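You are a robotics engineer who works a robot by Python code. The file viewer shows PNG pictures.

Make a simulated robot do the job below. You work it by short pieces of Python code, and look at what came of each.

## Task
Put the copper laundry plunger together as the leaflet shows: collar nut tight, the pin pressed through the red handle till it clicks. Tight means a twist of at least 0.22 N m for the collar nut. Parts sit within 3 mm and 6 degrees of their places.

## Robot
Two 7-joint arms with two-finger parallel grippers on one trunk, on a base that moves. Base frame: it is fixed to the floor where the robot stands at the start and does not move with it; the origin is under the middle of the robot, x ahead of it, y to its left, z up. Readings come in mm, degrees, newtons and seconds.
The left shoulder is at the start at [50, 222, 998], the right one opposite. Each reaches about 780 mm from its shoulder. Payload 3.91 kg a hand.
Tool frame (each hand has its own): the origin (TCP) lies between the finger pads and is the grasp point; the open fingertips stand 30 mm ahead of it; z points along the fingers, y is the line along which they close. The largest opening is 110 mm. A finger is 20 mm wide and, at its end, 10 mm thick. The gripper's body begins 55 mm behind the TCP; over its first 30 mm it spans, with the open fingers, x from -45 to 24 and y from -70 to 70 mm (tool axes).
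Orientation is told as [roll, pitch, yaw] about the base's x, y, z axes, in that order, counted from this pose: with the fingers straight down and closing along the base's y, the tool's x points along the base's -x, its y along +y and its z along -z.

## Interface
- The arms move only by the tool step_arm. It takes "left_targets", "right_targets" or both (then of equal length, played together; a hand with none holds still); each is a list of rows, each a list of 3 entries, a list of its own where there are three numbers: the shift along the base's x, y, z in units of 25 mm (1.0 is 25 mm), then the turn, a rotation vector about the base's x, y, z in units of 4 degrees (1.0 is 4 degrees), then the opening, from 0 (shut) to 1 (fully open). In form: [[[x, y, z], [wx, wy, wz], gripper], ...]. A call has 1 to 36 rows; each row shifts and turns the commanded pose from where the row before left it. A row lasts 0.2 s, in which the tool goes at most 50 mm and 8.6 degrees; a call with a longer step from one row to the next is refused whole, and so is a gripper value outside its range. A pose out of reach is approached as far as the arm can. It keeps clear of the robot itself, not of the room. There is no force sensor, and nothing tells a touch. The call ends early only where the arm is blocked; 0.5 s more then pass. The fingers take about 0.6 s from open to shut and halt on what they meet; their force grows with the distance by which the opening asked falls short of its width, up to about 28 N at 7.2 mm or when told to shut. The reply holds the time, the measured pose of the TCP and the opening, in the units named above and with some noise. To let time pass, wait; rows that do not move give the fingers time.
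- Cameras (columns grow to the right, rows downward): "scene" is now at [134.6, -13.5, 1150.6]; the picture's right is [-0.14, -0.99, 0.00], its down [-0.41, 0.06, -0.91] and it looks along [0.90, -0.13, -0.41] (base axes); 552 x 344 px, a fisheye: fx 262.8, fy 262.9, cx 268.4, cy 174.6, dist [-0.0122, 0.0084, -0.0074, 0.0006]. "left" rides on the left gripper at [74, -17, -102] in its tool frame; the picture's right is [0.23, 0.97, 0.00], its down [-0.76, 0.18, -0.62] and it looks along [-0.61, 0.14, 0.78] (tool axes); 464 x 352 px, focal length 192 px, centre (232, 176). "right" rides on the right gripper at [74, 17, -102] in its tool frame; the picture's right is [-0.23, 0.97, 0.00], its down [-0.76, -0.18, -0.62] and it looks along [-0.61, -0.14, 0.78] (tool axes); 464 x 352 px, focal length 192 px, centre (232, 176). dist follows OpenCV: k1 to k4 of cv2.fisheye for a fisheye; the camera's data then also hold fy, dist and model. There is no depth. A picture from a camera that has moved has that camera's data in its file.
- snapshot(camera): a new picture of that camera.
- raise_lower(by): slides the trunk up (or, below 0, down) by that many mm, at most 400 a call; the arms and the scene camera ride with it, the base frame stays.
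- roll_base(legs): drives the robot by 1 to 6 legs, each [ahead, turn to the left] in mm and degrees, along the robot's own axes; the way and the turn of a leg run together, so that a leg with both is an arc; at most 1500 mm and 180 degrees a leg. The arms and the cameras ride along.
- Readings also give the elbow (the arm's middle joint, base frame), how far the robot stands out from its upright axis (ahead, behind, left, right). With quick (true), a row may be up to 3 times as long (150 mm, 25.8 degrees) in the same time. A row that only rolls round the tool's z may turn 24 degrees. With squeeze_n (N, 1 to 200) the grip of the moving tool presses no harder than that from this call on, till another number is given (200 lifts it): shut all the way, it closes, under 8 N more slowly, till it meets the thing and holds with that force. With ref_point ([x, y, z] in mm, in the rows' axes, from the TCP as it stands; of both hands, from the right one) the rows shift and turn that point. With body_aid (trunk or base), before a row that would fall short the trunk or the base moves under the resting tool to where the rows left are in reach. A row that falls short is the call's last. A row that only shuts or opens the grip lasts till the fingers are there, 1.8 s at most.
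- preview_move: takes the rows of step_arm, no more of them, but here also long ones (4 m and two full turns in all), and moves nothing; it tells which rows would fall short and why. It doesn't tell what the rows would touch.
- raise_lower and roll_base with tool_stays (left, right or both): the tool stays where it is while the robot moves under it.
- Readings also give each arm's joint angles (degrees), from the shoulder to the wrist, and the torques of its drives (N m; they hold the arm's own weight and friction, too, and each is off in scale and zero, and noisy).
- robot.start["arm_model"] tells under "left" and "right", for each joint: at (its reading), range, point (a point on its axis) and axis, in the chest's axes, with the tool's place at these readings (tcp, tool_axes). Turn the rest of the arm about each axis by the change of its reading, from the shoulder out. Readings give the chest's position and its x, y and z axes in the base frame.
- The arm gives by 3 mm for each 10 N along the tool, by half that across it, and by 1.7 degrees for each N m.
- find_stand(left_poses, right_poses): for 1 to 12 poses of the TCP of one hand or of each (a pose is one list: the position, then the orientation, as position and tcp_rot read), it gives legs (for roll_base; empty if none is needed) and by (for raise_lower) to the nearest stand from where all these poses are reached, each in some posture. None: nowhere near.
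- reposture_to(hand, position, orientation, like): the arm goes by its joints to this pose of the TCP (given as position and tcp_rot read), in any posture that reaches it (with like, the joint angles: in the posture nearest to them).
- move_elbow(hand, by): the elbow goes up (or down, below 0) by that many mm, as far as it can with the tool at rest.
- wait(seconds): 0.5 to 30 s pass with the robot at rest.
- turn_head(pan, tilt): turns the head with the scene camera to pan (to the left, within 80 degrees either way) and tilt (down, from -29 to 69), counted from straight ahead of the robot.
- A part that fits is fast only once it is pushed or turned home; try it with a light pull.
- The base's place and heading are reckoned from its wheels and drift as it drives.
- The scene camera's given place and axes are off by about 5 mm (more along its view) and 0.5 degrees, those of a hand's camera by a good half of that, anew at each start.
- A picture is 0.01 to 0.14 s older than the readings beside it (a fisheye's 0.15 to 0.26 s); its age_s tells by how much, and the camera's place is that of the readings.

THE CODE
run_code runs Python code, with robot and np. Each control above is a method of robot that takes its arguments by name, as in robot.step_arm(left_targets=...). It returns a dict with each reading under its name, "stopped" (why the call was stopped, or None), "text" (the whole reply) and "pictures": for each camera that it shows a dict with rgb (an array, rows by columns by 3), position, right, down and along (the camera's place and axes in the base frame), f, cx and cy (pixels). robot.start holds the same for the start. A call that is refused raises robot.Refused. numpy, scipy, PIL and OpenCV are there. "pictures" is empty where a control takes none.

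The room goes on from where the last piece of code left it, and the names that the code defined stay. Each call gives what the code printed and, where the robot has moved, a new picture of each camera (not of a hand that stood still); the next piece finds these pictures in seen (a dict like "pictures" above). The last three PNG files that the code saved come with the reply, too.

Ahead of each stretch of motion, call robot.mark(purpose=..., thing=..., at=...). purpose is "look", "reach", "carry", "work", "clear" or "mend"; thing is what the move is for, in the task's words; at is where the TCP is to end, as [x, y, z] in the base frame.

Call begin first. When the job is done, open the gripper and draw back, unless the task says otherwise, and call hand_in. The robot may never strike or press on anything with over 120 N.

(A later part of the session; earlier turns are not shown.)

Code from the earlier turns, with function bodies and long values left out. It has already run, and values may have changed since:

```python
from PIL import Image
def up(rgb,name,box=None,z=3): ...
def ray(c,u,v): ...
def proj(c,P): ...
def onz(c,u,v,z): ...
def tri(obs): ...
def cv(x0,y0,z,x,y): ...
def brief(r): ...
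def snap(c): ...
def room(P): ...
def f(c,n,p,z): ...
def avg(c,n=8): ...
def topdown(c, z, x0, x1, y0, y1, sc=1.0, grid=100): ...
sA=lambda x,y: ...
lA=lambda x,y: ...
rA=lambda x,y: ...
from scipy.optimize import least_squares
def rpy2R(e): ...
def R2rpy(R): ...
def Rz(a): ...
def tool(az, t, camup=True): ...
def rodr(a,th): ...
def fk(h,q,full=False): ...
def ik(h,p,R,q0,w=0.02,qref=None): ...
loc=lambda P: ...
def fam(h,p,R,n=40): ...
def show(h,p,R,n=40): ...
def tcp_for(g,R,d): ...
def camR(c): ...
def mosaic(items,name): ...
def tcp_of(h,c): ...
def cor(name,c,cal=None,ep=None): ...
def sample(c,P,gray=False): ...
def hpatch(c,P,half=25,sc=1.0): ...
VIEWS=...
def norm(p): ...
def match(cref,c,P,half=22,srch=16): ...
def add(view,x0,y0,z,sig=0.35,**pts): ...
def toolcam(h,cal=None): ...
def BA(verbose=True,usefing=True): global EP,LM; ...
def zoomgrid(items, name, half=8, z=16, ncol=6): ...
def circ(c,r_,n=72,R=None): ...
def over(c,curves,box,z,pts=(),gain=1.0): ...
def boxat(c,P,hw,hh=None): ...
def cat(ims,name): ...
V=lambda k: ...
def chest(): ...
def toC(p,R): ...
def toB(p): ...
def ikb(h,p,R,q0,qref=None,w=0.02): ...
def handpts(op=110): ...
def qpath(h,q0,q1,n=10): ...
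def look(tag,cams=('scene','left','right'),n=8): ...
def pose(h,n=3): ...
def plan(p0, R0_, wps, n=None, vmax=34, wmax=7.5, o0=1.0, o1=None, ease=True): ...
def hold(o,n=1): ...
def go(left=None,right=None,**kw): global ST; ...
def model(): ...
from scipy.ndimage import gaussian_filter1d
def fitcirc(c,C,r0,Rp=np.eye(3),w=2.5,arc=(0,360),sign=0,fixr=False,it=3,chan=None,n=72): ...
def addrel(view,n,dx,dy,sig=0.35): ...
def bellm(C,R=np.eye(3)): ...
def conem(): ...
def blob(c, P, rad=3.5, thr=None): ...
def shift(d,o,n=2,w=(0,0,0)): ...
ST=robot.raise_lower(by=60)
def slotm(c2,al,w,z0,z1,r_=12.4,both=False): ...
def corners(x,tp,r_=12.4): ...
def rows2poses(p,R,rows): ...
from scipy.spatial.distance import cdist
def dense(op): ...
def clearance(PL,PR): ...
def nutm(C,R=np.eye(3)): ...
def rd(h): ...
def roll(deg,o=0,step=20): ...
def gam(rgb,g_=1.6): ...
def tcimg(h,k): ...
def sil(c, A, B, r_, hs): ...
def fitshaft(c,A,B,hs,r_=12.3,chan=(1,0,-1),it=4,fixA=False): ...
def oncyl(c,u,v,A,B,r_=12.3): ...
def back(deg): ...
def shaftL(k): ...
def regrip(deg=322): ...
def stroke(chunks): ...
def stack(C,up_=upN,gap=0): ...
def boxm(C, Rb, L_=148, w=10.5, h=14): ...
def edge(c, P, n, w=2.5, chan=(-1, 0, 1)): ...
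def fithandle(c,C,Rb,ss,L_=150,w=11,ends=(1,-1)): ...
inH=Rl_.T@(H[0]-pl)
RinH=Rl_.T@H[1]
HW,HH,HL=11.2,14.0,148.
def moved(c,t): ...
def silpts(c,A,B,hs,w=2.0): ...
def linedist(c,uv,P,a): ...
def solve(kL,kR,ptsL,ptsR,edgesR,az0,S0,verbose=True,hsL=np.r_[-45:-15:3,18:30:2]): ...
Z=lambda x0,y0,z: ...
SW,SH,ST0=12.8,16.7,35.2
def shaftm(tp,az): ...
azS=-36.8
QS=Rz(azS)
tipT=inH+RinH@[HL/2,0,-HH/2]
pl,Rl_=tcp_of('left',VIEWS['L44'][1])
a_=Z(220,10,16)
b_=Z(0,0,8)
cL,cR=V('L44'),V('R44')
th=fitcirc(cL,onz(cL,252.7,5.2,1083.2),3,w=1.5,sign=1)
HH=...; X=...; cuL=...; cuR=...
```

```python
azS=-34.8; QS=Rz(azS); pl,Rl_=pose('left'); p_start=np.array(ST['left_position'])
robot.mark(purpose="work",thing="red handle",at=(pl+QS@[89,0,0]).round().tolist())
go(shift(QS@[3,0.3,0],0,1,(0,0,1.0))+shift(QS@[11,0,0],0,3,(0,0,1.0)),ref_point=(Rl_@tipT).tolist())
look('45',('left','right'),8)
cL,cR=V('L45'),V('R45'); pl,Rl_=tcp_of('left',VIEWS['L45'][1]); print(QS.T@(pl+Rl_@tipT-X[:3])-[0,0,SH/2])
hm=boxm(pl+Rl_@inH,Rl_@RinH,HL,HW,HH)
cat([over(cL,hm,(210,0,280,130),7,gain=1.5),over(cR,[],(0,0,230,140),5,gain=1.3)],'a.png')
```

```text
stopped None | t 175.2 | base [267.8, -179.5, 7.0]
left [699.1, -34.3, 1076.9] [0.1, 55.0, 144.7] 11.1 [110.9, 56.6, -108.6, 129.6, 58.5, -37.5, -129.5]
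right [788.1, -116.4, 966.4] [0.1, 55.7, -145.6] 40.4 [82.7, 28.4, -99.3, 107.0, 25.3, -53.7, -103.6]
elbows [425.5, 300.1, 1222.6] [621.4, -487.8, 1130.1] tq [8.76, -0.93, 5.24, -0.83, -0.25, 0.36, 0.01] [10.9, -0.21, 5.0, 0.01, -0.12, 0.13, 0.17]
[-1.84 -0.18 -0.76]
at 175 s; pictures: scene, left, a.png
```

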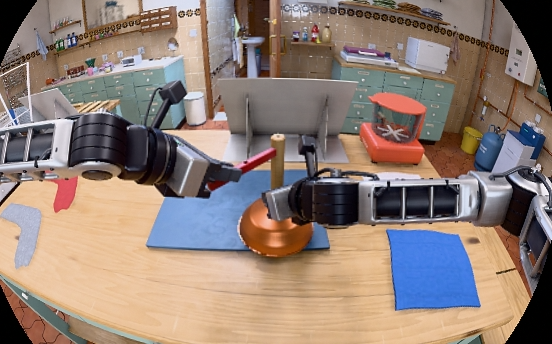

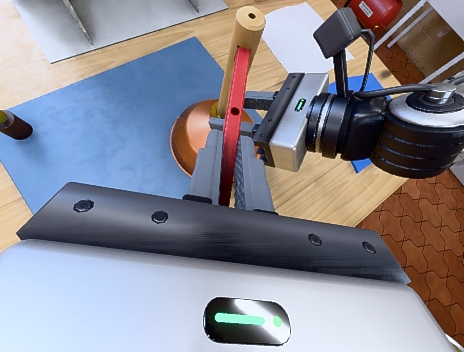

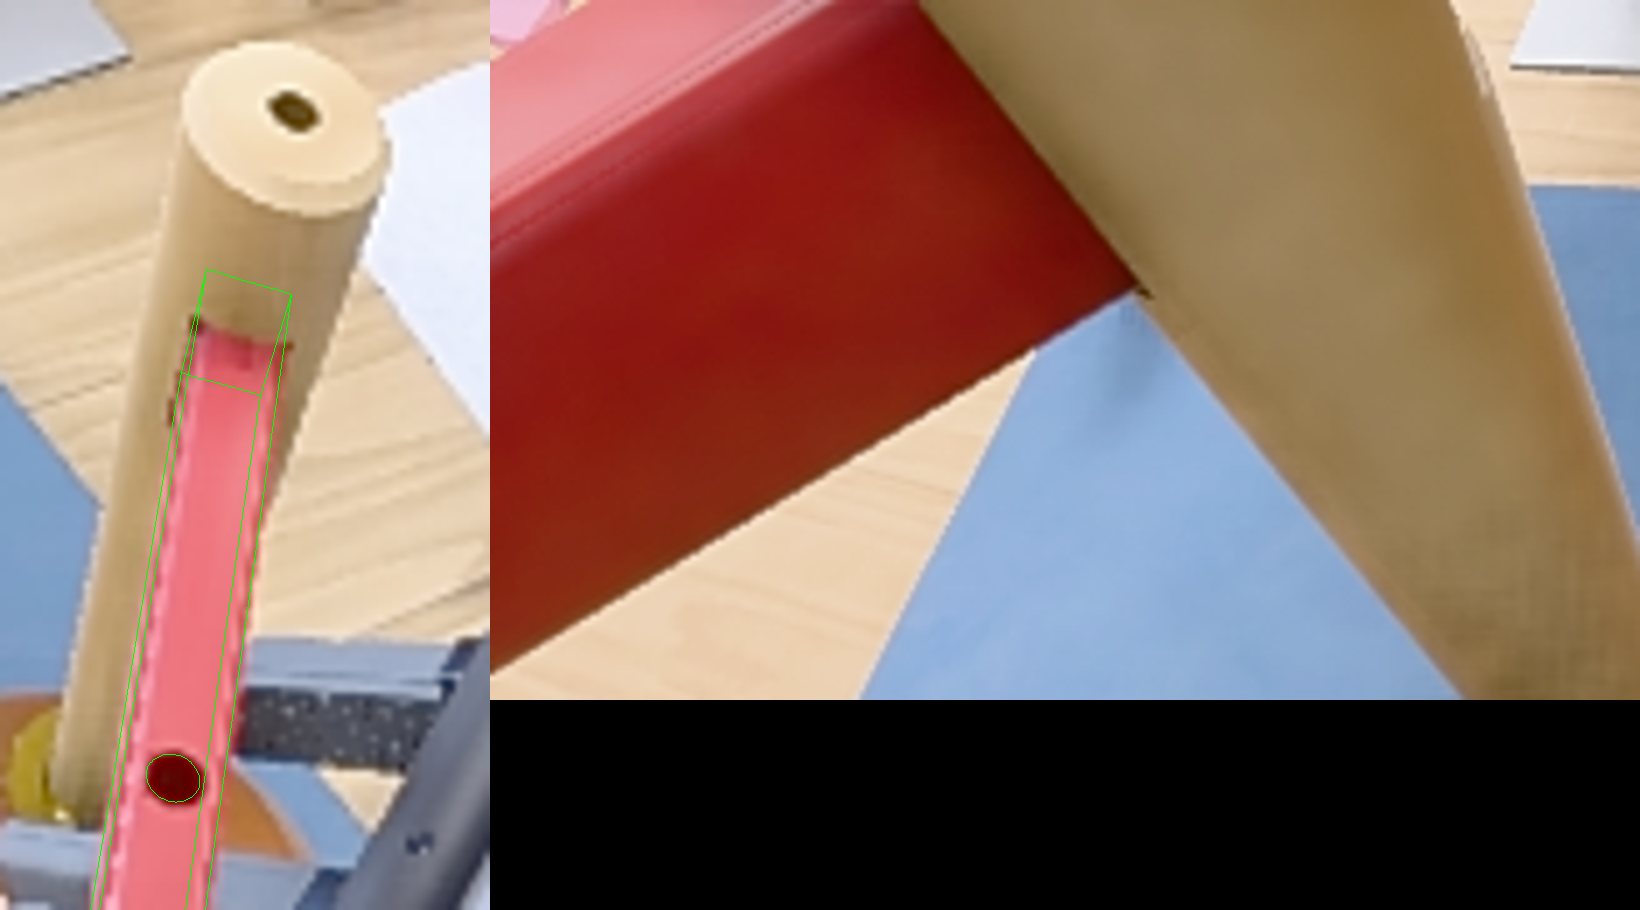

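```python
pr,Rr_=tcp_of('right',VIEWS['R45'][1])
rows=shift(QS@[7,0,0.2],0,1)+shift(QS@[42,0,0.2],0,4)+shift(QS@[7,0,0],0,1)
print(clearance(rows2poses(pl,Rl_,rows+shift(QS@[20,0,0],0,1)),[(pr,Rr_,0.36)]))
go(rows)
look('46',n=10)
cL,cR=V('L46'),V('R46'); pl,Rl_=tcp_of('left',VIEWS['L46'][1]); print(QS.T@(pl+Rl_@inH-X[:3]))
hm=boxm(pl+Rl_@inH,Rl_@RinH,HL,HW,HH)
cat([over(cL,hm,(200,20,280,160),7,gain=1.5),over(cR,[],(0,0,330,160),3,gain=1.3)],'a.png')
```

```text
[(38, 91), (36, 80), (38, 70), (35, 59), (31, 49), (28, 42), (15, 22)]
stopped None | t 176.7 | base [267.8, -179.5, 7.0]
left [745.4, -68.3, 1077.3] [-0.1, 54.8, 144.8] 11.1 [108.6, 45.5, -107.0, 118.8, 59.2, -36.6, -128.3]
right [788.1, -116.4, 966.4] [0.1, 55.7, -145.6] 40.4 [82.7, 28.4, -99.3, 107.0, 25.3, -53.8, -103.6]
elbows [473.4, 268.8, 1231.1] [621.4, -487.8, 1130.1] tq [10.34, -1.2, 6.93, -1.33, -0.5, 0.57, 0.04] [10.89, 0.54, 4.85, 0.04, -0.03, 0.36, 0.14]
[-19.47   0.88  16.36]
at 177 s; pictures: scene, left, a.png
```

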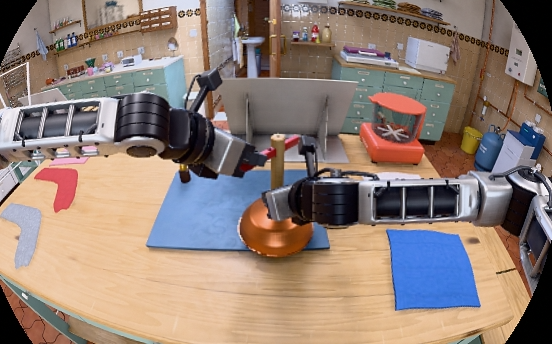

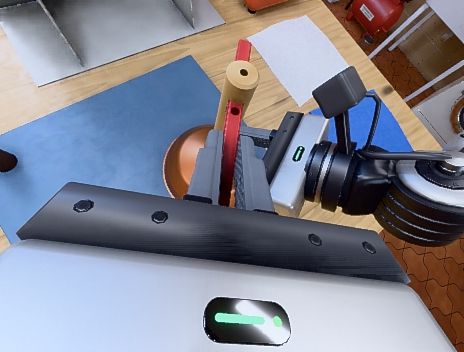

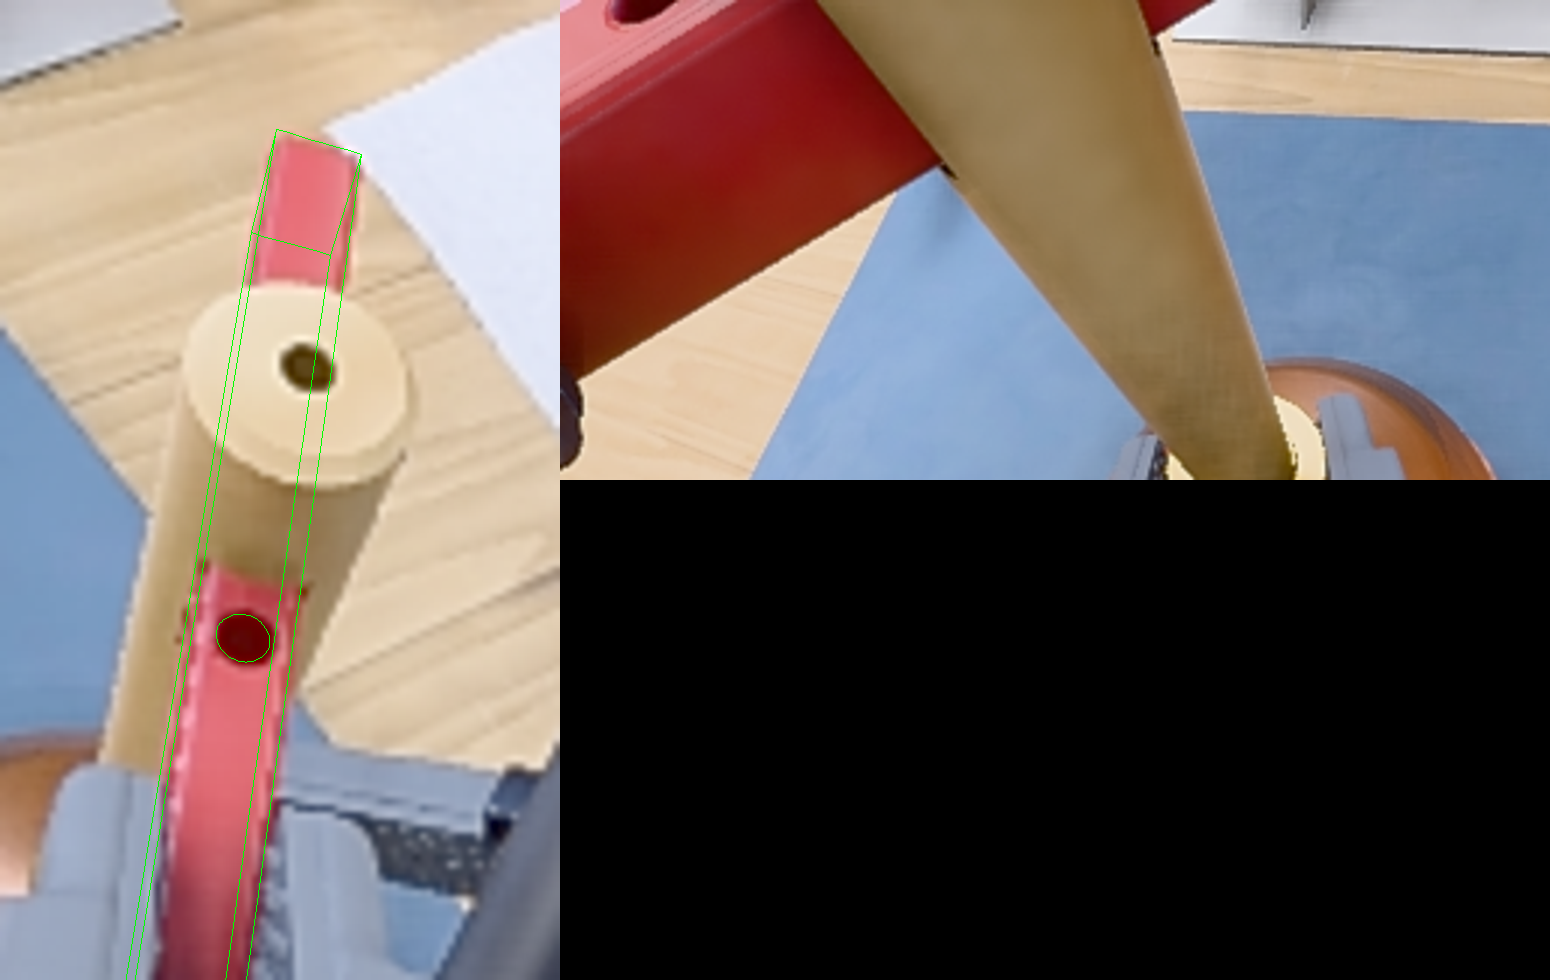

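```python
def relL(k,verbose=True):
    c=V(k); pl,Rl_=tcp_of('left',VIEWS[k][1]); Hc=pl+Rl_@inH; Rb=Rl_@RinH
    g0=np.array([*X[:2],Hc[2]+19.35])
    th=fitcirc(c,g0,2.9,w=2.8,chan=[1,1,1],sign=1); th=fitcirc(c,th[0],2.9,w=1.2,chan=[1,1,1],sign=1)
    ch=fitcirc(c,th[0]-[0,0,2],12.3,w=1.2,arc=(95,200),chan=[1,1,1],sign=-1,fixr=True)
    if verbose: print(k,'top hole',Rb.T@(th[0]-Hc),round(th[1],2),round(th[2],2),'chamfer',Rb.T@(ch[0]-Hc))
    return c,Hc,Rb,th[0]
c,Hc,Rb,T=relL('L46')
hh=fitcirc(c,Hc,3.5,Rp=Rb,w=1.2,chan=[1,0,0],sign=1); print('handle hole',Rb.T@(hh[0]-Hc),hh[1])
ar=fitcirc(c,T-[0,0,18.5],12.3,w=1.8,arc=(145-20,145+20),chan=[1,-1,0],sign=1,fixr=True,n=20); print('mouth',Rb.T@(ar[0]-Hc))
e=edge(c,Hc+74*Rb[:,0]+np.outer([-2,-1,0,1,2],Rb[:,1]),Rb[:,0],3,chan=(0,1,0)); print('tip',74+e)
cR=V('R46'); A,B,e_=fitshaft(cR,np.array([800.8,-106.1,952.6]),np.array([801.2,-105.5,1049]),np.linspace(22,88,30)); print(A,B,e_)
cat([over(c,[circ(T,3),circ(T-[0,0,2],12.3),circ(T-[0,0,18.5],12.3),circ(hh[0],3.5)],(215,55,270,120),12,gain=1.3),over(cR,[],(0,0,70,35),12,gain=1.5)],'a.png')
```

```text
L46 top hole [18.71 -0.18 19.44] 2.88 0.06 chamfer [18.65 -0.18 17.44]
handle hole [-0.   -0.33 -0.  ] 3.5340734087587573
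mouth [19.18 -0.18  0.94]
tip [74.35 75.65 73.75 73.75 73.6 ]
[ 800.99 -105.79  952.6 ] [ 801.34 -105.39 1049.  ] 0.05395586984663314
at 177 s; pictures: a.png
```

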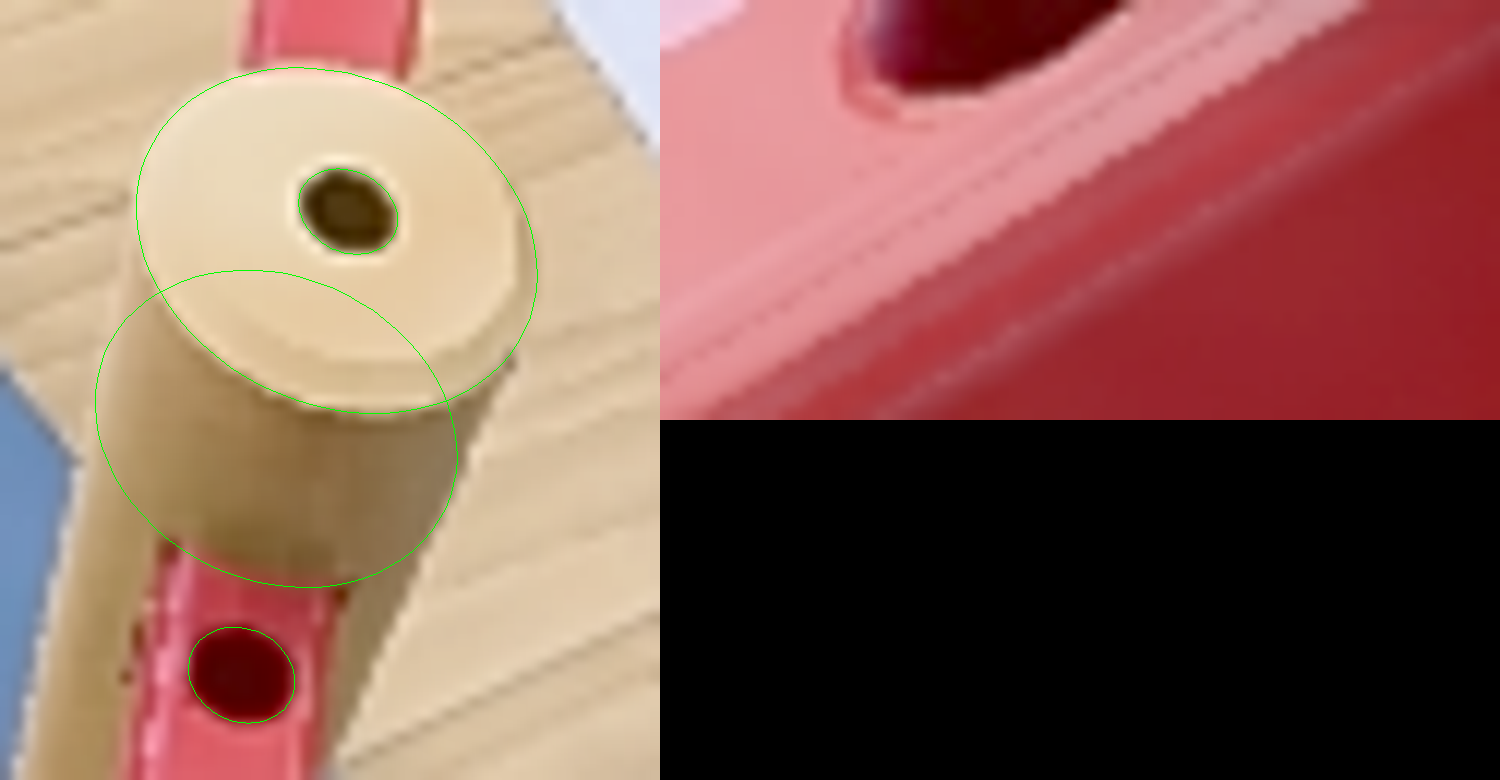

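```python
uv=np.array([(868-660,40),(880-660,80),(930-660,97),(1000-660,80),(1070-660,40),(1125-660,3)])/12
def holeR(c,uv,SR,az):
    Q=Rz(az)
    def res(x):
        C=SR+Q@x; P=np.array([onz(c,*q,C[2]) for q in uv]); return np.r_[(np.hypot(*(P-C)[:,:2].T)-3.5)/0.15,x[1]/0.4,(x[2]-15.85)/0.5]
    o=least_squares(res,[-19,0,15.85]); return o.x,o.fun
SR=A+(B-A)*(1049.06-A[2])/(B[2]-A[2])+[0.08,0.1,0]; print(holeR(cR,uv,SR,-35))
rem=19.0
go(shift(QS@[13,0,0],0,2)+shift(QS@[rem-13,0,0],0,2))
look('47',n=10)
c,Hc,Rb,T=relL('L47')
ar=fitcirc(c,T-[0,0,18.5],12.3,w=1.8,arc=(145-20,145+20),chan=[1,-1,0],sign=1,fixr=True,n=20); print('mouth',Rb.T@(ar[0]-Hc))
e=edge(c,Hc+74*Rb[:,0]+np.outer([-2,-1,0,1,2],Rb[:,1]),Rb[:,0],3,chan=(0,1,0)); print('tip',74+e)
cat([over(c,[circ(T,3),circ(T-[0,0,2],12.3),circ(T-[0,0,18.5],12.3)]+boxm(Hc,Rb,HL,HW,HH),(200,20,280,160),7,gain=1.3),over(V('R47'),[],(0,0,330,160),3,gain=1.3)],'a.png')
```

```text
(array([-20.16,   0.17,  16.66]), array([-0.3 ,  0.24,  0.31, -0.12, -0.77,  0.43,  0.42,  1.62]))
stopped None | t 177.8 | base [267.8, -179.5, 7.0]
left [761.3, -79.6, 1076.5] [0.0, 54.8, 144.8] 11.1 [107.9, 42.1, -106.7, 114.8, 60.0, -35.9, -128.8]
right [788.1, -116.4, 966.4] [0.1, 55.7, -145.6] 40.4 [82.7, 28.4, -99.3, 107.0, 25.3, -53.7, -103.6]
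elbows [489.3, 258.4, 1231.5] [621.4, -487.8, 1130.1] tq [11.09, -0.71, 6.59, -1.77, -0.38, 0.43, -0.01] [11.01, 0.03, 4.96, 0.16, -0.05, 0.01, 0.16]
L47 top hole [ 0.05 -0.73 19.35] 2.92 0.08 chamfer [-0.   -0.66 17.35]
mouth [ 0.44 -0.57  0.85]
tip [73.85 73.6  73.8  73.7  73.5 ]
at 178 s; pictures: scene, left, a.png
```

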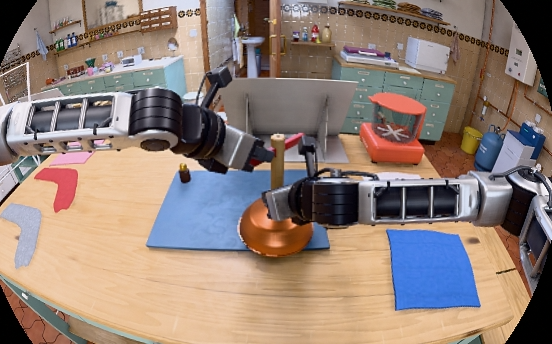

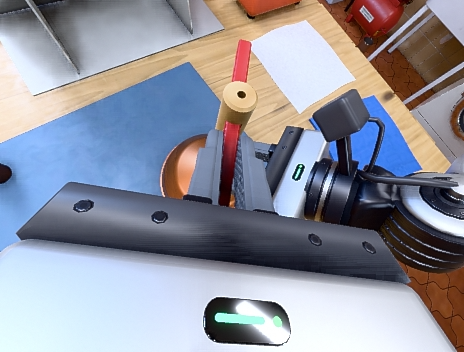

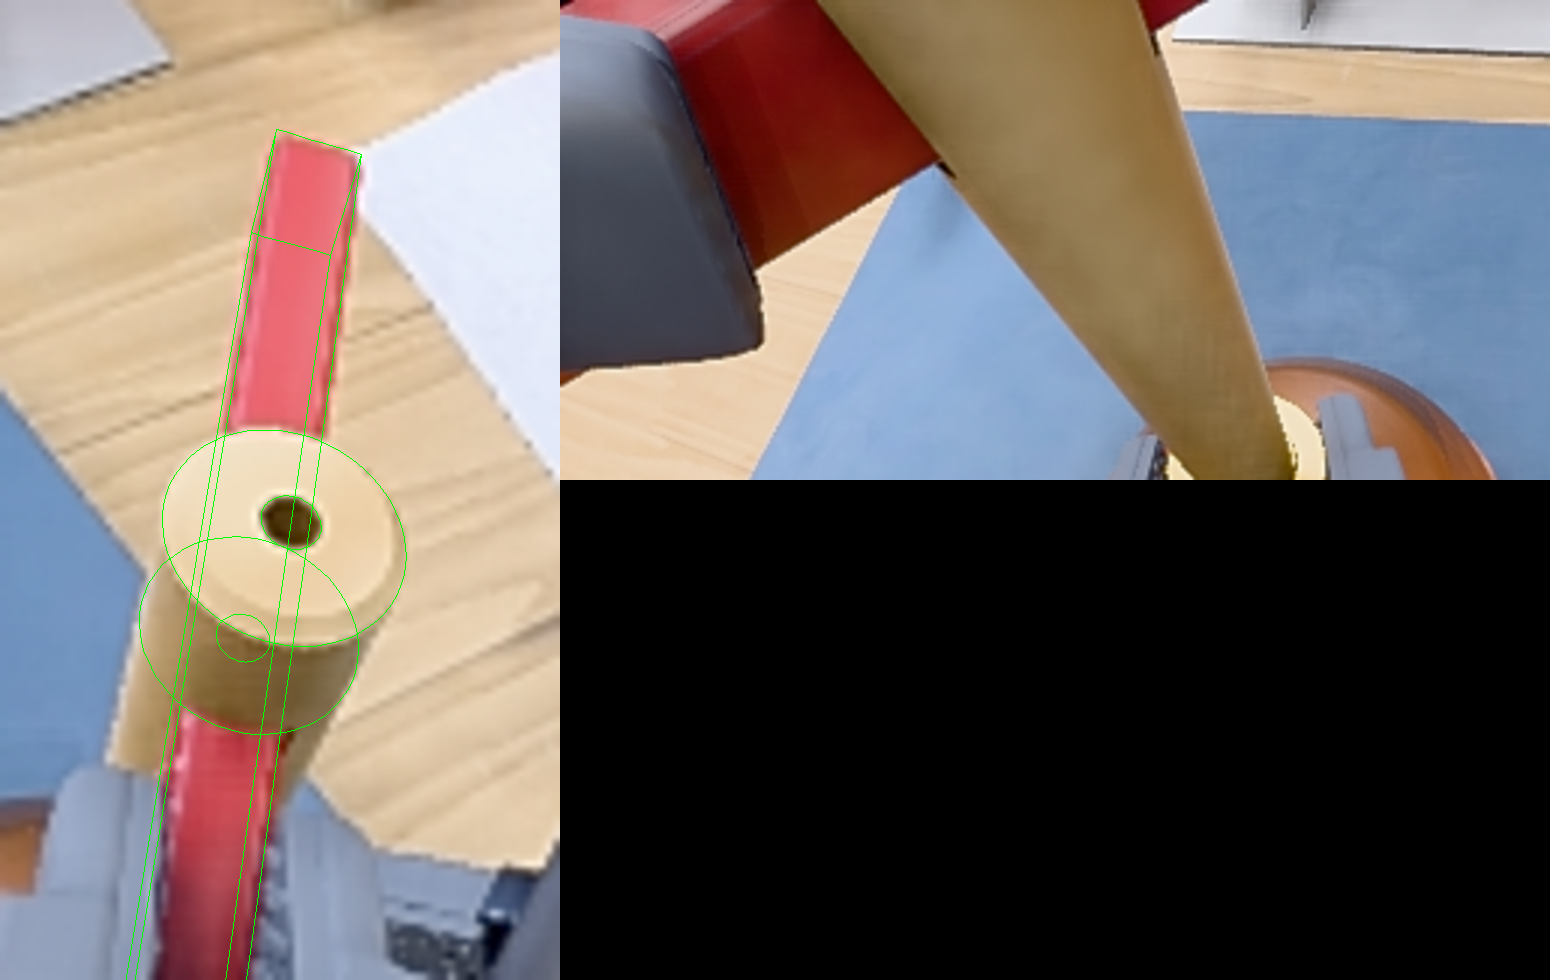

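```python
def botedge(c,SR,az,xs,yoff,h0=0.85):
    Q=Rz(az); P=SR+np.array([Q@[x,yoff-HW/2+0.3,h0+0.3] for x in xs])
    d=np.arange(-3,3,0.02); I=gaussian_filter1d(sample(c,P[:,None,:]+d[None,:,None]*np.array([0,0,1.]))@np.array([0,-1,-1],np.float32),5,axis=1)
    return h0+d[np.gradient(I,axis=1).argmax(1)]
for k,yo in(('R44',-0.1),('R45',0.0),('R46',0.0),('R47',0.45)):
    c=V(k); A,B,e_=fitshaft(c,np.array([800.8,-106.1,952.6]),np.array([801.2,-105.5,1049]),np.linspace(22,88,30))
    h,an=oncyl(c,132.75,59.5,A,B); SRk=A+(B-A)/np.linalg.norm(B-A)*h
    print(k,SRk,botedge(c,SRk,-35,[-20,-18,-16] if k=='R44' else [-17,-15,-13,-12],yo),botedge(c,SRk,-35,[13,15,17],yo) if k>='R46' else '')
mosaic([(gam(VIEWS[k][1]['rgb'],1.5),(105,35,150,75),10) for k in('R44','R46','R47')],'a.png')
```

```text
R44 [ 801.27 -105.39 1048.91] [-0.15 -0.21  0.13] 
R45 [ 801.26 -105.39 1048.97] [-0.07 -0.01 -0.01 -0.07] 
R46 [ 801.34 -105.4  1048.81] [1.05 1.01 1.01 0.99] [2.45 1.53 0.61]
R47 [ 801.26 -105.46 1048.98] [0.91 0.99 0.99 0.95] [2.13 1.21 0.29]
at 178 s; pictures: a.png
```

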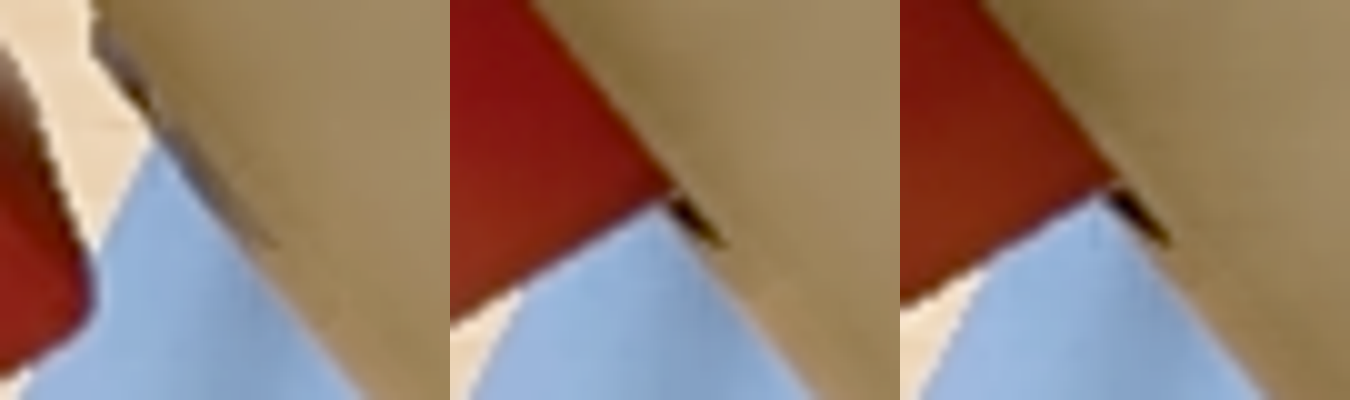

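```python
go(shift(QS@[0.7,-0.4,-0.8],0,1))
look('48',('left','right'),n=10)
c,Hc,Rb,T=relL('L48')
ar=fitcirc(c,T-[0,0,18.5],12.3,w=1.8,arc=(145-20,145+20),chan=[1,-1,0],sign=1,fixr=True,n=20); print('mouth',Rb.T@(ar[0]-Hc))
def hgt(k,yo):
    c=V(k); A,B,e_=fitshaft(c,np.array([800.8,-106.1,952.6]),np.array([801.2,-105.5,1049]),np.linspace(22,88,30))
    h,an=oncyl(c,132.75,59.5,A,B); SRk=A+(B-A)/np.linalg.norm(B-A)*h; return botedge(c,SRk,-35,[-17,-15,-13,-12],yo)
print(hgt('R48',-(Rb.T@(T-Hc))[1]-0.3))
mosaic([(gam(VIEWS[k][1]['rgb'],1.5),(20,20,150,130),5) for k in('R47','R48')],'a.png')
```

```text
stopped None | t 178.1 | base [267.8, -179.5, 7.0]
left [761.3, -79.5, 1076.5] [0.0, 54.9, 144.7] 11.1 [107.9, 42.1, -106.8, 114.8, 60.0, -35.9, -128.9]
right [788.1, -116.4, 966.4] [0.1, 55.7, -145.6] 40.4 [82.7, 28.4, -99.3, 107.0, 25.3, -53.7, -103.6]
elbows [489.3, 258.4, 1231.5] [621.4, -487.8, 1130.1] tq [11.12, 0.05, 6.48, -1.43, -0.47, 0.36, 0.02] [10.97, 0.13, 4.87, -0.03, -0.07, 0.13, 0.17]
L48 top hole [-0.02 -0.76 19.35] 2.94 0.09 chamfer [-0.11 -0.66 17.35]
mouth [ 0.36 -0.38  0.85]
[0.91 0.99 0.99 0.93]
at 178 s; pictures: scene, a.png
```

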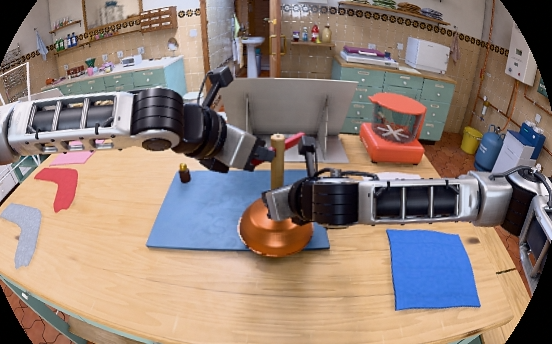

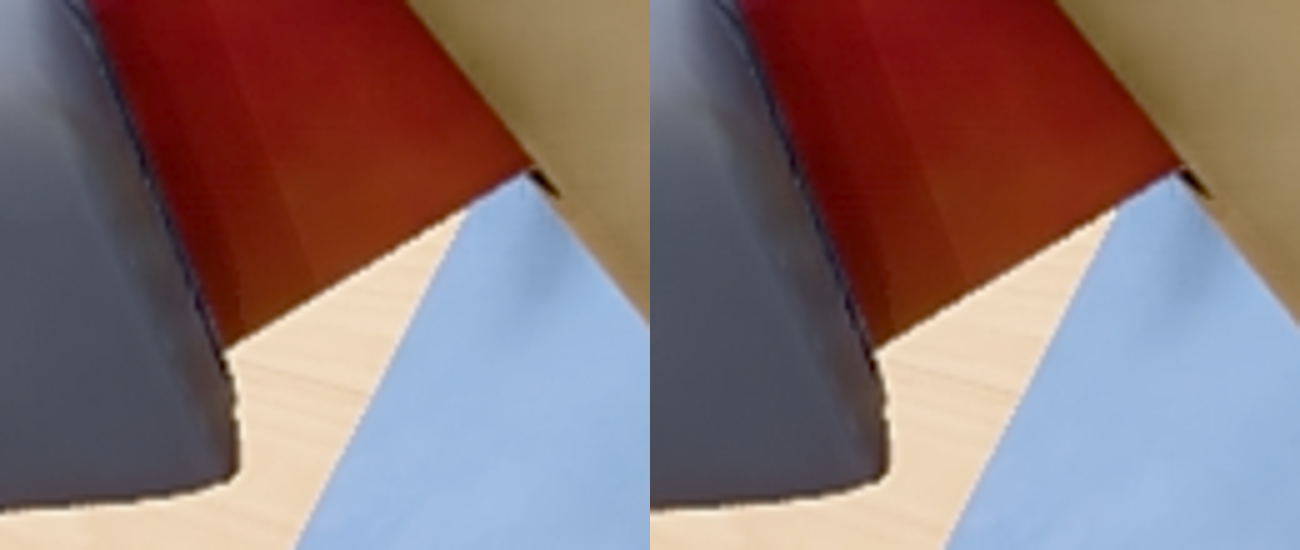

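```python
pin=LM['pin']
def pinm(xy,zb,zt,rh=10,rt=6): return [circ([*xy,zt],rt),circ([*xy,zt-4],rh),circ([*xy,zb],rh),circ([*xy,zb-2],14),circ([*xy,849],14)]
ims=[]
for k in('L10','L9','L43','R13','R19','L36'):
    c=V(k); b=boxat(c,[*pin[:2],880],24,36); ims.append(over(c,pinm(pin[:2],887,908),b,10,gain=1.4))
cat(ims[:3],'a.png'); cat(ims[3:],'b.png')
```

```text
at 178 s; pictures: a.png, b.png
```

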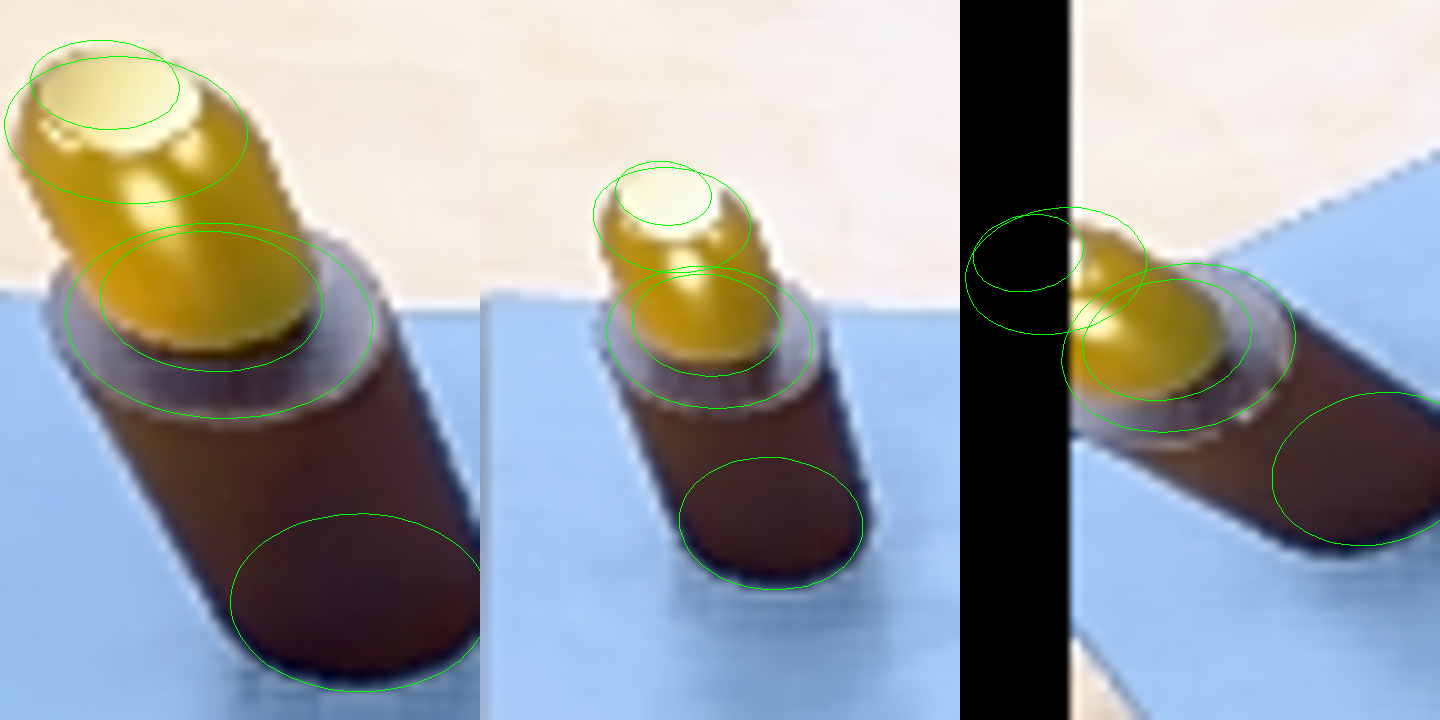

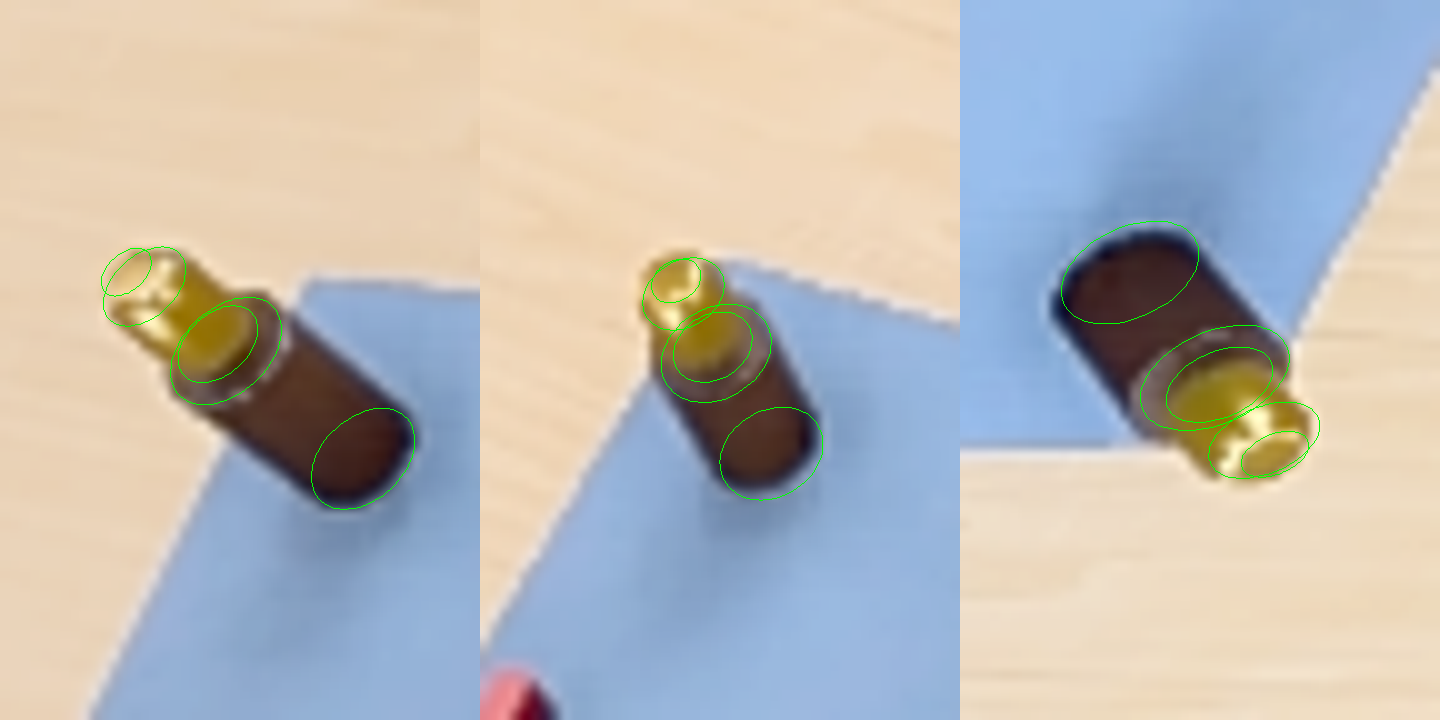

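```python
import inspect
look('49')
for k in ('D49','L49','R49'):
    im=Image.fromarray(VIEWS[k][1]['rgb']); im=im.resize((im.width*2,im.height*2),Image.BICUBIC); im.save(f'/tmp/{k}.png')
c=V('D49')
print(proj(c,LM['pin']),proj(c,LM['top2']))
print(ST['text'])
```

```text
[183.1  167.26] [278.3 136. ]
time: 178.1
left_position: [761.3, -79.5, 1076.5]
left_tcp_rot: [0.0, 54.9, 144.7]
left_opening: 11.1
left_joint angles: [107.9, 42.1, -106.8, 114.8, 60.0, -35.9, -128.9]
left_joint torques: [11.12, 0.05, 6.48, -1.43, -0.47, 0.36, 0.02]
left_elbow: [489.3, 258.4, 1231.5]
right_position: [788.1, -116.4, 966.4]
right_tcp_rot: [0.1, 55.7, -145.6]
right_opening: 40.4
right_joint angles: [82.7, 28.4, -99.3, 107.0, 25.3, -53.7, -103.6]
right_joint torques: [10.97, 0.13, 4.87, -0.03, -0.07, 0.13, 0.17]
right_elbow: [621.4, -487.8, 1130.1]
left joints allow a turn about the tool's z of: [110.0, -360.0]
trunk travel left (down, up): [-410.0, 73.0]
robot x, y, heading: [267.8, -179.5, 7.0]
stands out: [567.0, 293.0, 473.0, 406.0]
chest position: [263.5, -181.5, 1165.4]
chest axes: [[0.9925, 0.1222, 0.0004], [-0.1222, 0.9925, 0.0001], [-0.0004, -0.0001, 1.0]]
head pan, tilt: [2.9, 35.9]
at 178 s; pictures: D49.png, L49.png, R49.png
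```

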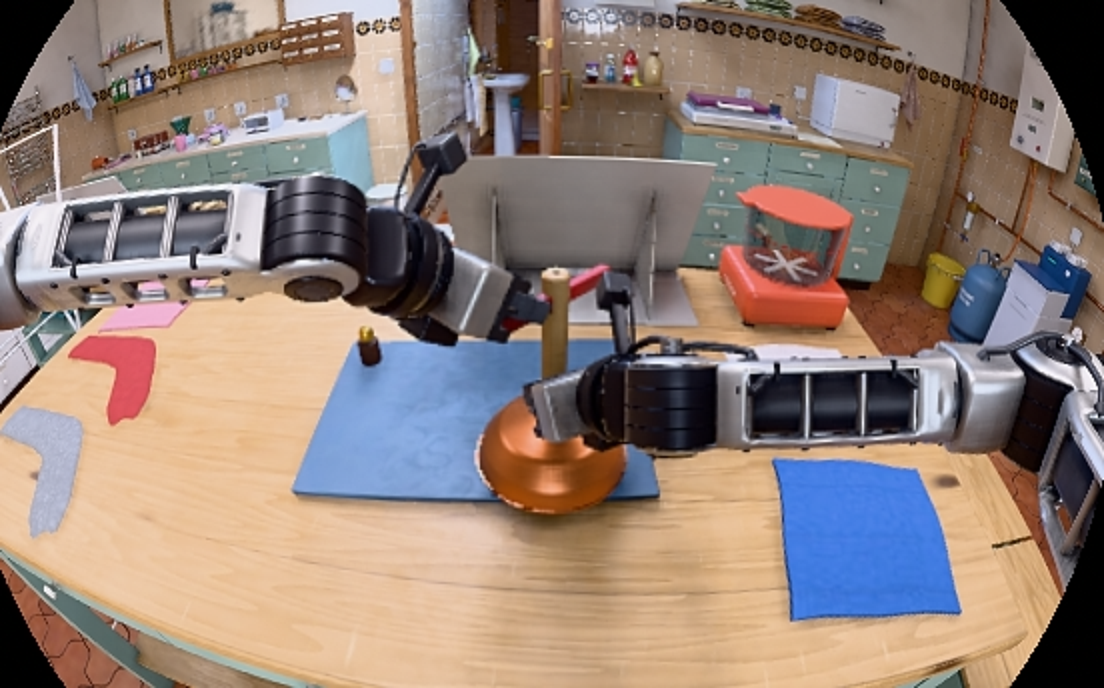

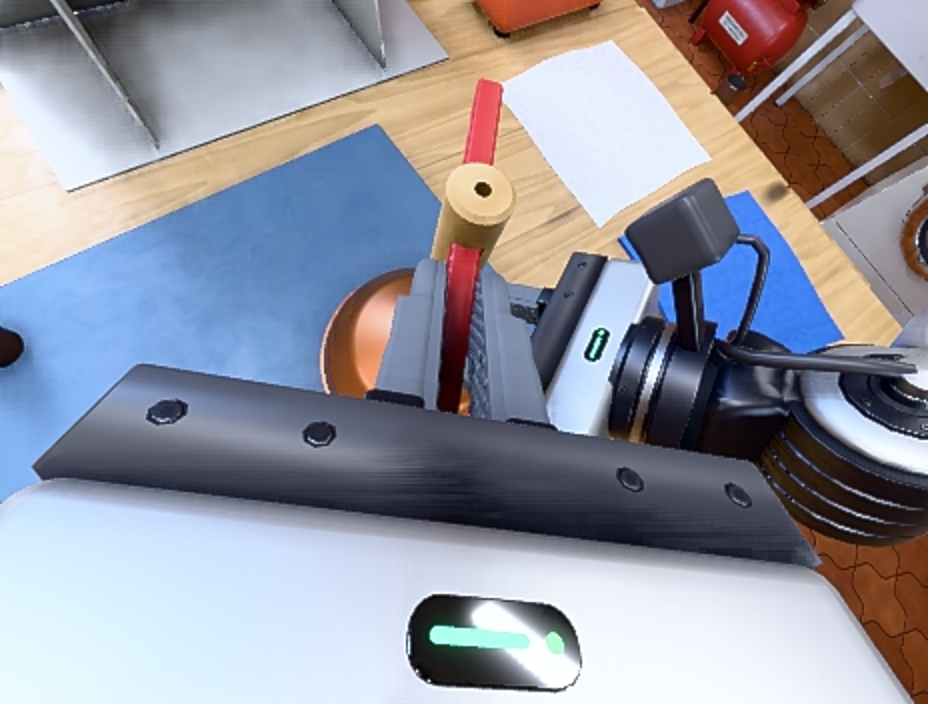

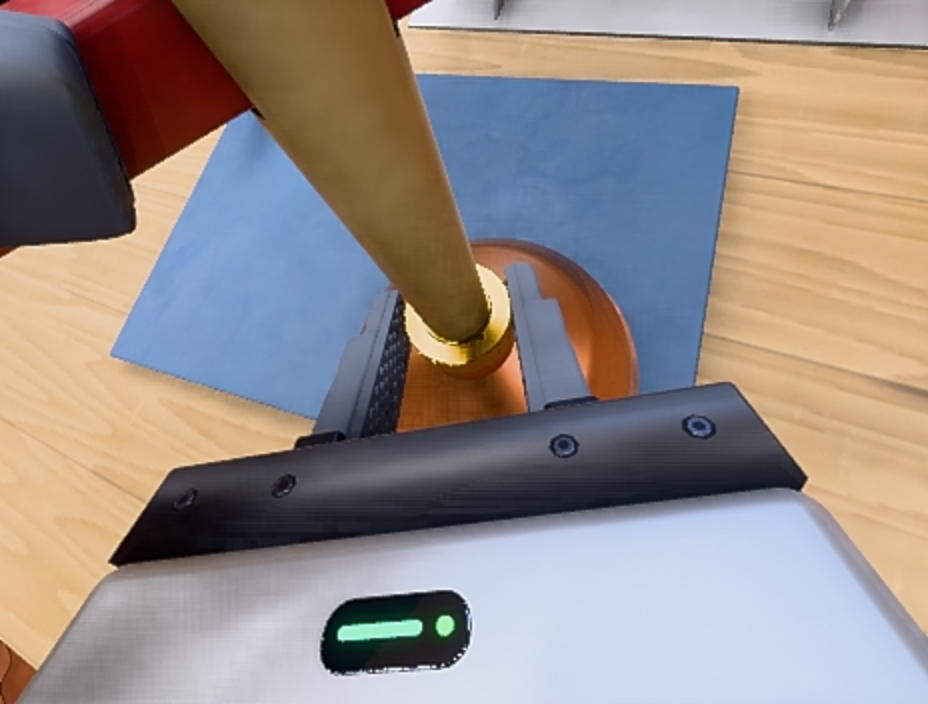

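```python
c=V('D49')
over(c,pinm(LM['pin'][:2],888,907),boxat(c,[*LM['pin'][:2],880],22),16,gain=1.3).save('/tmp/a.png')
am=robot.start['arm_model']['left']; print([j['range'] for j in am['joints']] if 'joints' in am else am)
pL=np.array(ST['left_position']); RL=rpy2R(ST['left_tcp_rot']) if True else None
print(R2rpy(RL))
q0=np.array(ST['left_joint angles'])
for az in(-15,-5,5,15):
  for t in (25,30,35):
    R=tool(az,t); p=tcp_for([938.6,179.8,902],R,22)
    print(az,t,ikb('left',p,R,q0))
for az in(-35,-25,-15):
  for t in (25,30,35):
    R=tool(az,t); p=tcp_for([802,-107,1085+14+45],R,22)
    print('ins',az,t,ikb('left',p,R,q0))
```

```text
{'at': [148.59, 4.67, -114.99, 49.99, -33.67, 115.16, -134.89], 'range': [[-66.0, 170.0], [-23.0, 147.0], [-147.0, 147.0], [2.0, 144.0], [-164.0, 164.0], [-115.0, 115.0], [-172.0, 172.0]], 'point': [[50.0, 157.8, 0.0], [50.0, 222.2, 0.0], [96.4, 229.5, 75.9], [212.6, 228.4, 250.0], [274.3, 182.3, 304.3], [399.6, 57.0, 387.8], [399.6, 57.0, 332.8]], 'axis': [[0.0, -1.0, 0.0], [-0.8534, 0.0, 0.5212], [-0.5195, -0.0814, -0.8506], [0.7556, 0.4211, -0.5018], [-0.6396, 0.6396, -0.4264], [0.7072, 0.707, -0.0003], [-0.0007, 0.0011, 1.0]], 'slides': [False, False, False, False, False, False, False], 'tcp': [399.7, 56.8, 197.8], 'tool_axes': [[-1.0, -0.0017, -0.0007], [-0.0017, 1.0, -0.0012], [0.0007, -0.0011, -1.0]]}
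[  0.   54.9 144.7]
-15 25 (array([  83.63,   39.74, -117.96,   58.1 ,   52.6 ,    7.07, -131.62]), np.float64(0.026333740444663845))
-15 30 (array([  92.04,   35.23, -134.02,   57.44,   51.94,    8.67, -118.75]), np.float64(0.04238462467078457))
-15 35 (array([  84.56,   39.94, -111.55,   60.82,   89.93,  -10.6 , -172.  ]), np.float64(11.76574025255319))
-5 25 (array([  68.23,   42.33,  -86.85,   64.88,   27.99,  -13.33, -123.67]), np.float64(0.03197403837778984))
-5 30 (array([  78.21,   41.2 , -101.81,   63.99,   42.18,  -13.5 , -126.63]), np.float64(0.017459305758048802))
-5 35 (array([  86.42,   38.37, -114.71,   62.19,   62.05,  -13.24, -136.31]), np.float64(0.020289195118743483))
5 25 (array([  69.44,   40.46,  -89.4 ,   68.39,   10.98,  -26.55, -100.99]), np.float64(0.03368052058124513))
5 30 (array([  76.15,   39.67,  -97.84,   67.37,   24.95,  -26.66, -107.1 ]), np.float64(0.024250375385209664))
5 35 (array([  82.28,   37.93, -105.87,   65.45,   39.91,  -26.45, -114.46]), np.float64(0.014614123158041064))
15 25 (array([ 74.85,  36.6 , -99.01,  68.89,   8.83, -38.89, -86.88]), np.float64(0.028213559680292242))
15 30 (array([  78.69,   35.94, -102.39,   67.85,   20.69,  -38.03,  -93.79]), np.float64(0.02250282789596642))
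15 35 (array([  82.67,   34.67, -106.5 ,   65.91,   33.26,  -37.17, -100.92]), np.float64(0.01658760813705993))
ins -35 25 (array([ 110.22,   39.79, -101.16,  110.3 ,   57.95,  -33.45, -126.01]), np.float64(0.0013852684224471697))
ins -35 30 (array([ 113.37,   37.82, -102.34,  107.59,   69.17,  -35.94, -133.46]), np.float64(0.006074323511460579))
ins -35 35 (array([ 113.91,   35.94, -100.69,  104.41,   78.28,  -40.83, -140.73]), np.float64(0.011217142964556549))
ins -25 25 (array([ 109.03,   36.49,  -98.56,  113.19,   47.03,  -46.82, -110.64]), np.float64(0.009112570698929285))
ins -25 30 (array([ 113.37,   34.68, -100.98,  110.32,   57.39,  -46.72, -115.69]), np.float64(0.005300565086452758))
ins -25 35 (array([ 116.14,   32.75, -102.04,  106.97,   67.42,  -47.89, -121.81]), np.float64(0.004098025831559751))
ins -15 25 (array([110.03,  31.42, -98.71, 113.97,  42.56, -59.42, -99.4 ]), np.float64(0.0121949254544244))
ins -15 30 (array([ 113.98,   30.06, -100.58,  111.05,   52.12,  -58.05, -103.25]), np.float64(0.00967982388129975))
ins -15 35 (array([ 117.05,   28.5 , -101.95,  107.65,   61.6 ,  -57.38, -108.12]), np.float64(0.00741296738506022))
at 178 s; pictures: a.png
```

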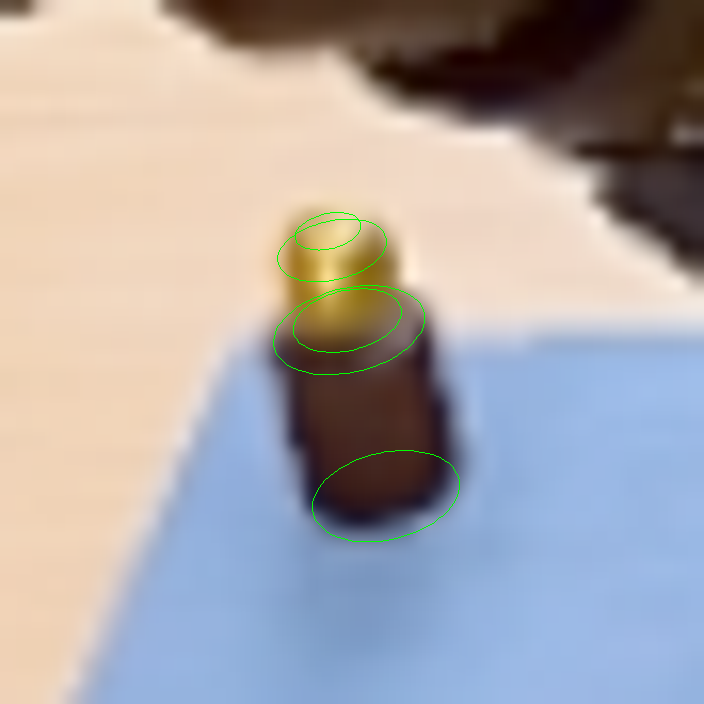

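```python
pL,RL=pose('left'); pR,RR=pose('right'); print(pL,R2rpy(RL),pR)
Rp=tool(5,30); gp=np.array([938.6,179.8,901.0])
pre=tcp_for(gp,Rp,22+42)
w1=pL-RL[:,2]*42+[0,0,6]
w2=w1+[20,70,8]
rows=plan(pL,RL,[(w1,RL),(w2,tool(-25,33)),(pre,Rp)],o0=0.4,vmax=36)
PL=rows2poses(pL,RL,rows)
u=np.array([np.cos(np.radians(-35)),np.sin(np.radians(-35)),0])
HP=np.array([[802,-107,z]+u*s for s in np.linspace(-74,74,38) for z in(1051,1064)])
def clr2(PL):
    return [(round(cdist(dense(a[2]*110)@a[1].T+a[0],HP).min()),round((dense(a[2]*110)@a[1].T+a[0])[:,2].min())) for a in PL]
print(len(rows)); print(clearance(PL,[(pR,RR,0.37)])); print(clr2(PL))
print(robot.preview_move(left_targets=hold(0.4)+rows)['text'])
```

```text
[ 759.36  -76.84 1077.39] [  0.21  54.91 144.82] [ 786.36 -116.47  964.98]
15
[(13, 35), (10, 45), (11, 62), (39, 69), (73, 87), (98, 99), (100, 117), (100, 131), (110, 138), (127, 151), (140, 167), (151, 184), (163, 196), (169, 202), (171, 204)]
[(22, 1056), (22, 1066), (26, 1082), (23, 1086), (47, 1090), (66, 1071), (78, 1050), (80, 1028), (94, 1006), (112, 985), (128, 963), (144, 942), (160, 924), (171, 913), (175, 909)]
every row is in reach
at 178 s; pictures: scene
```

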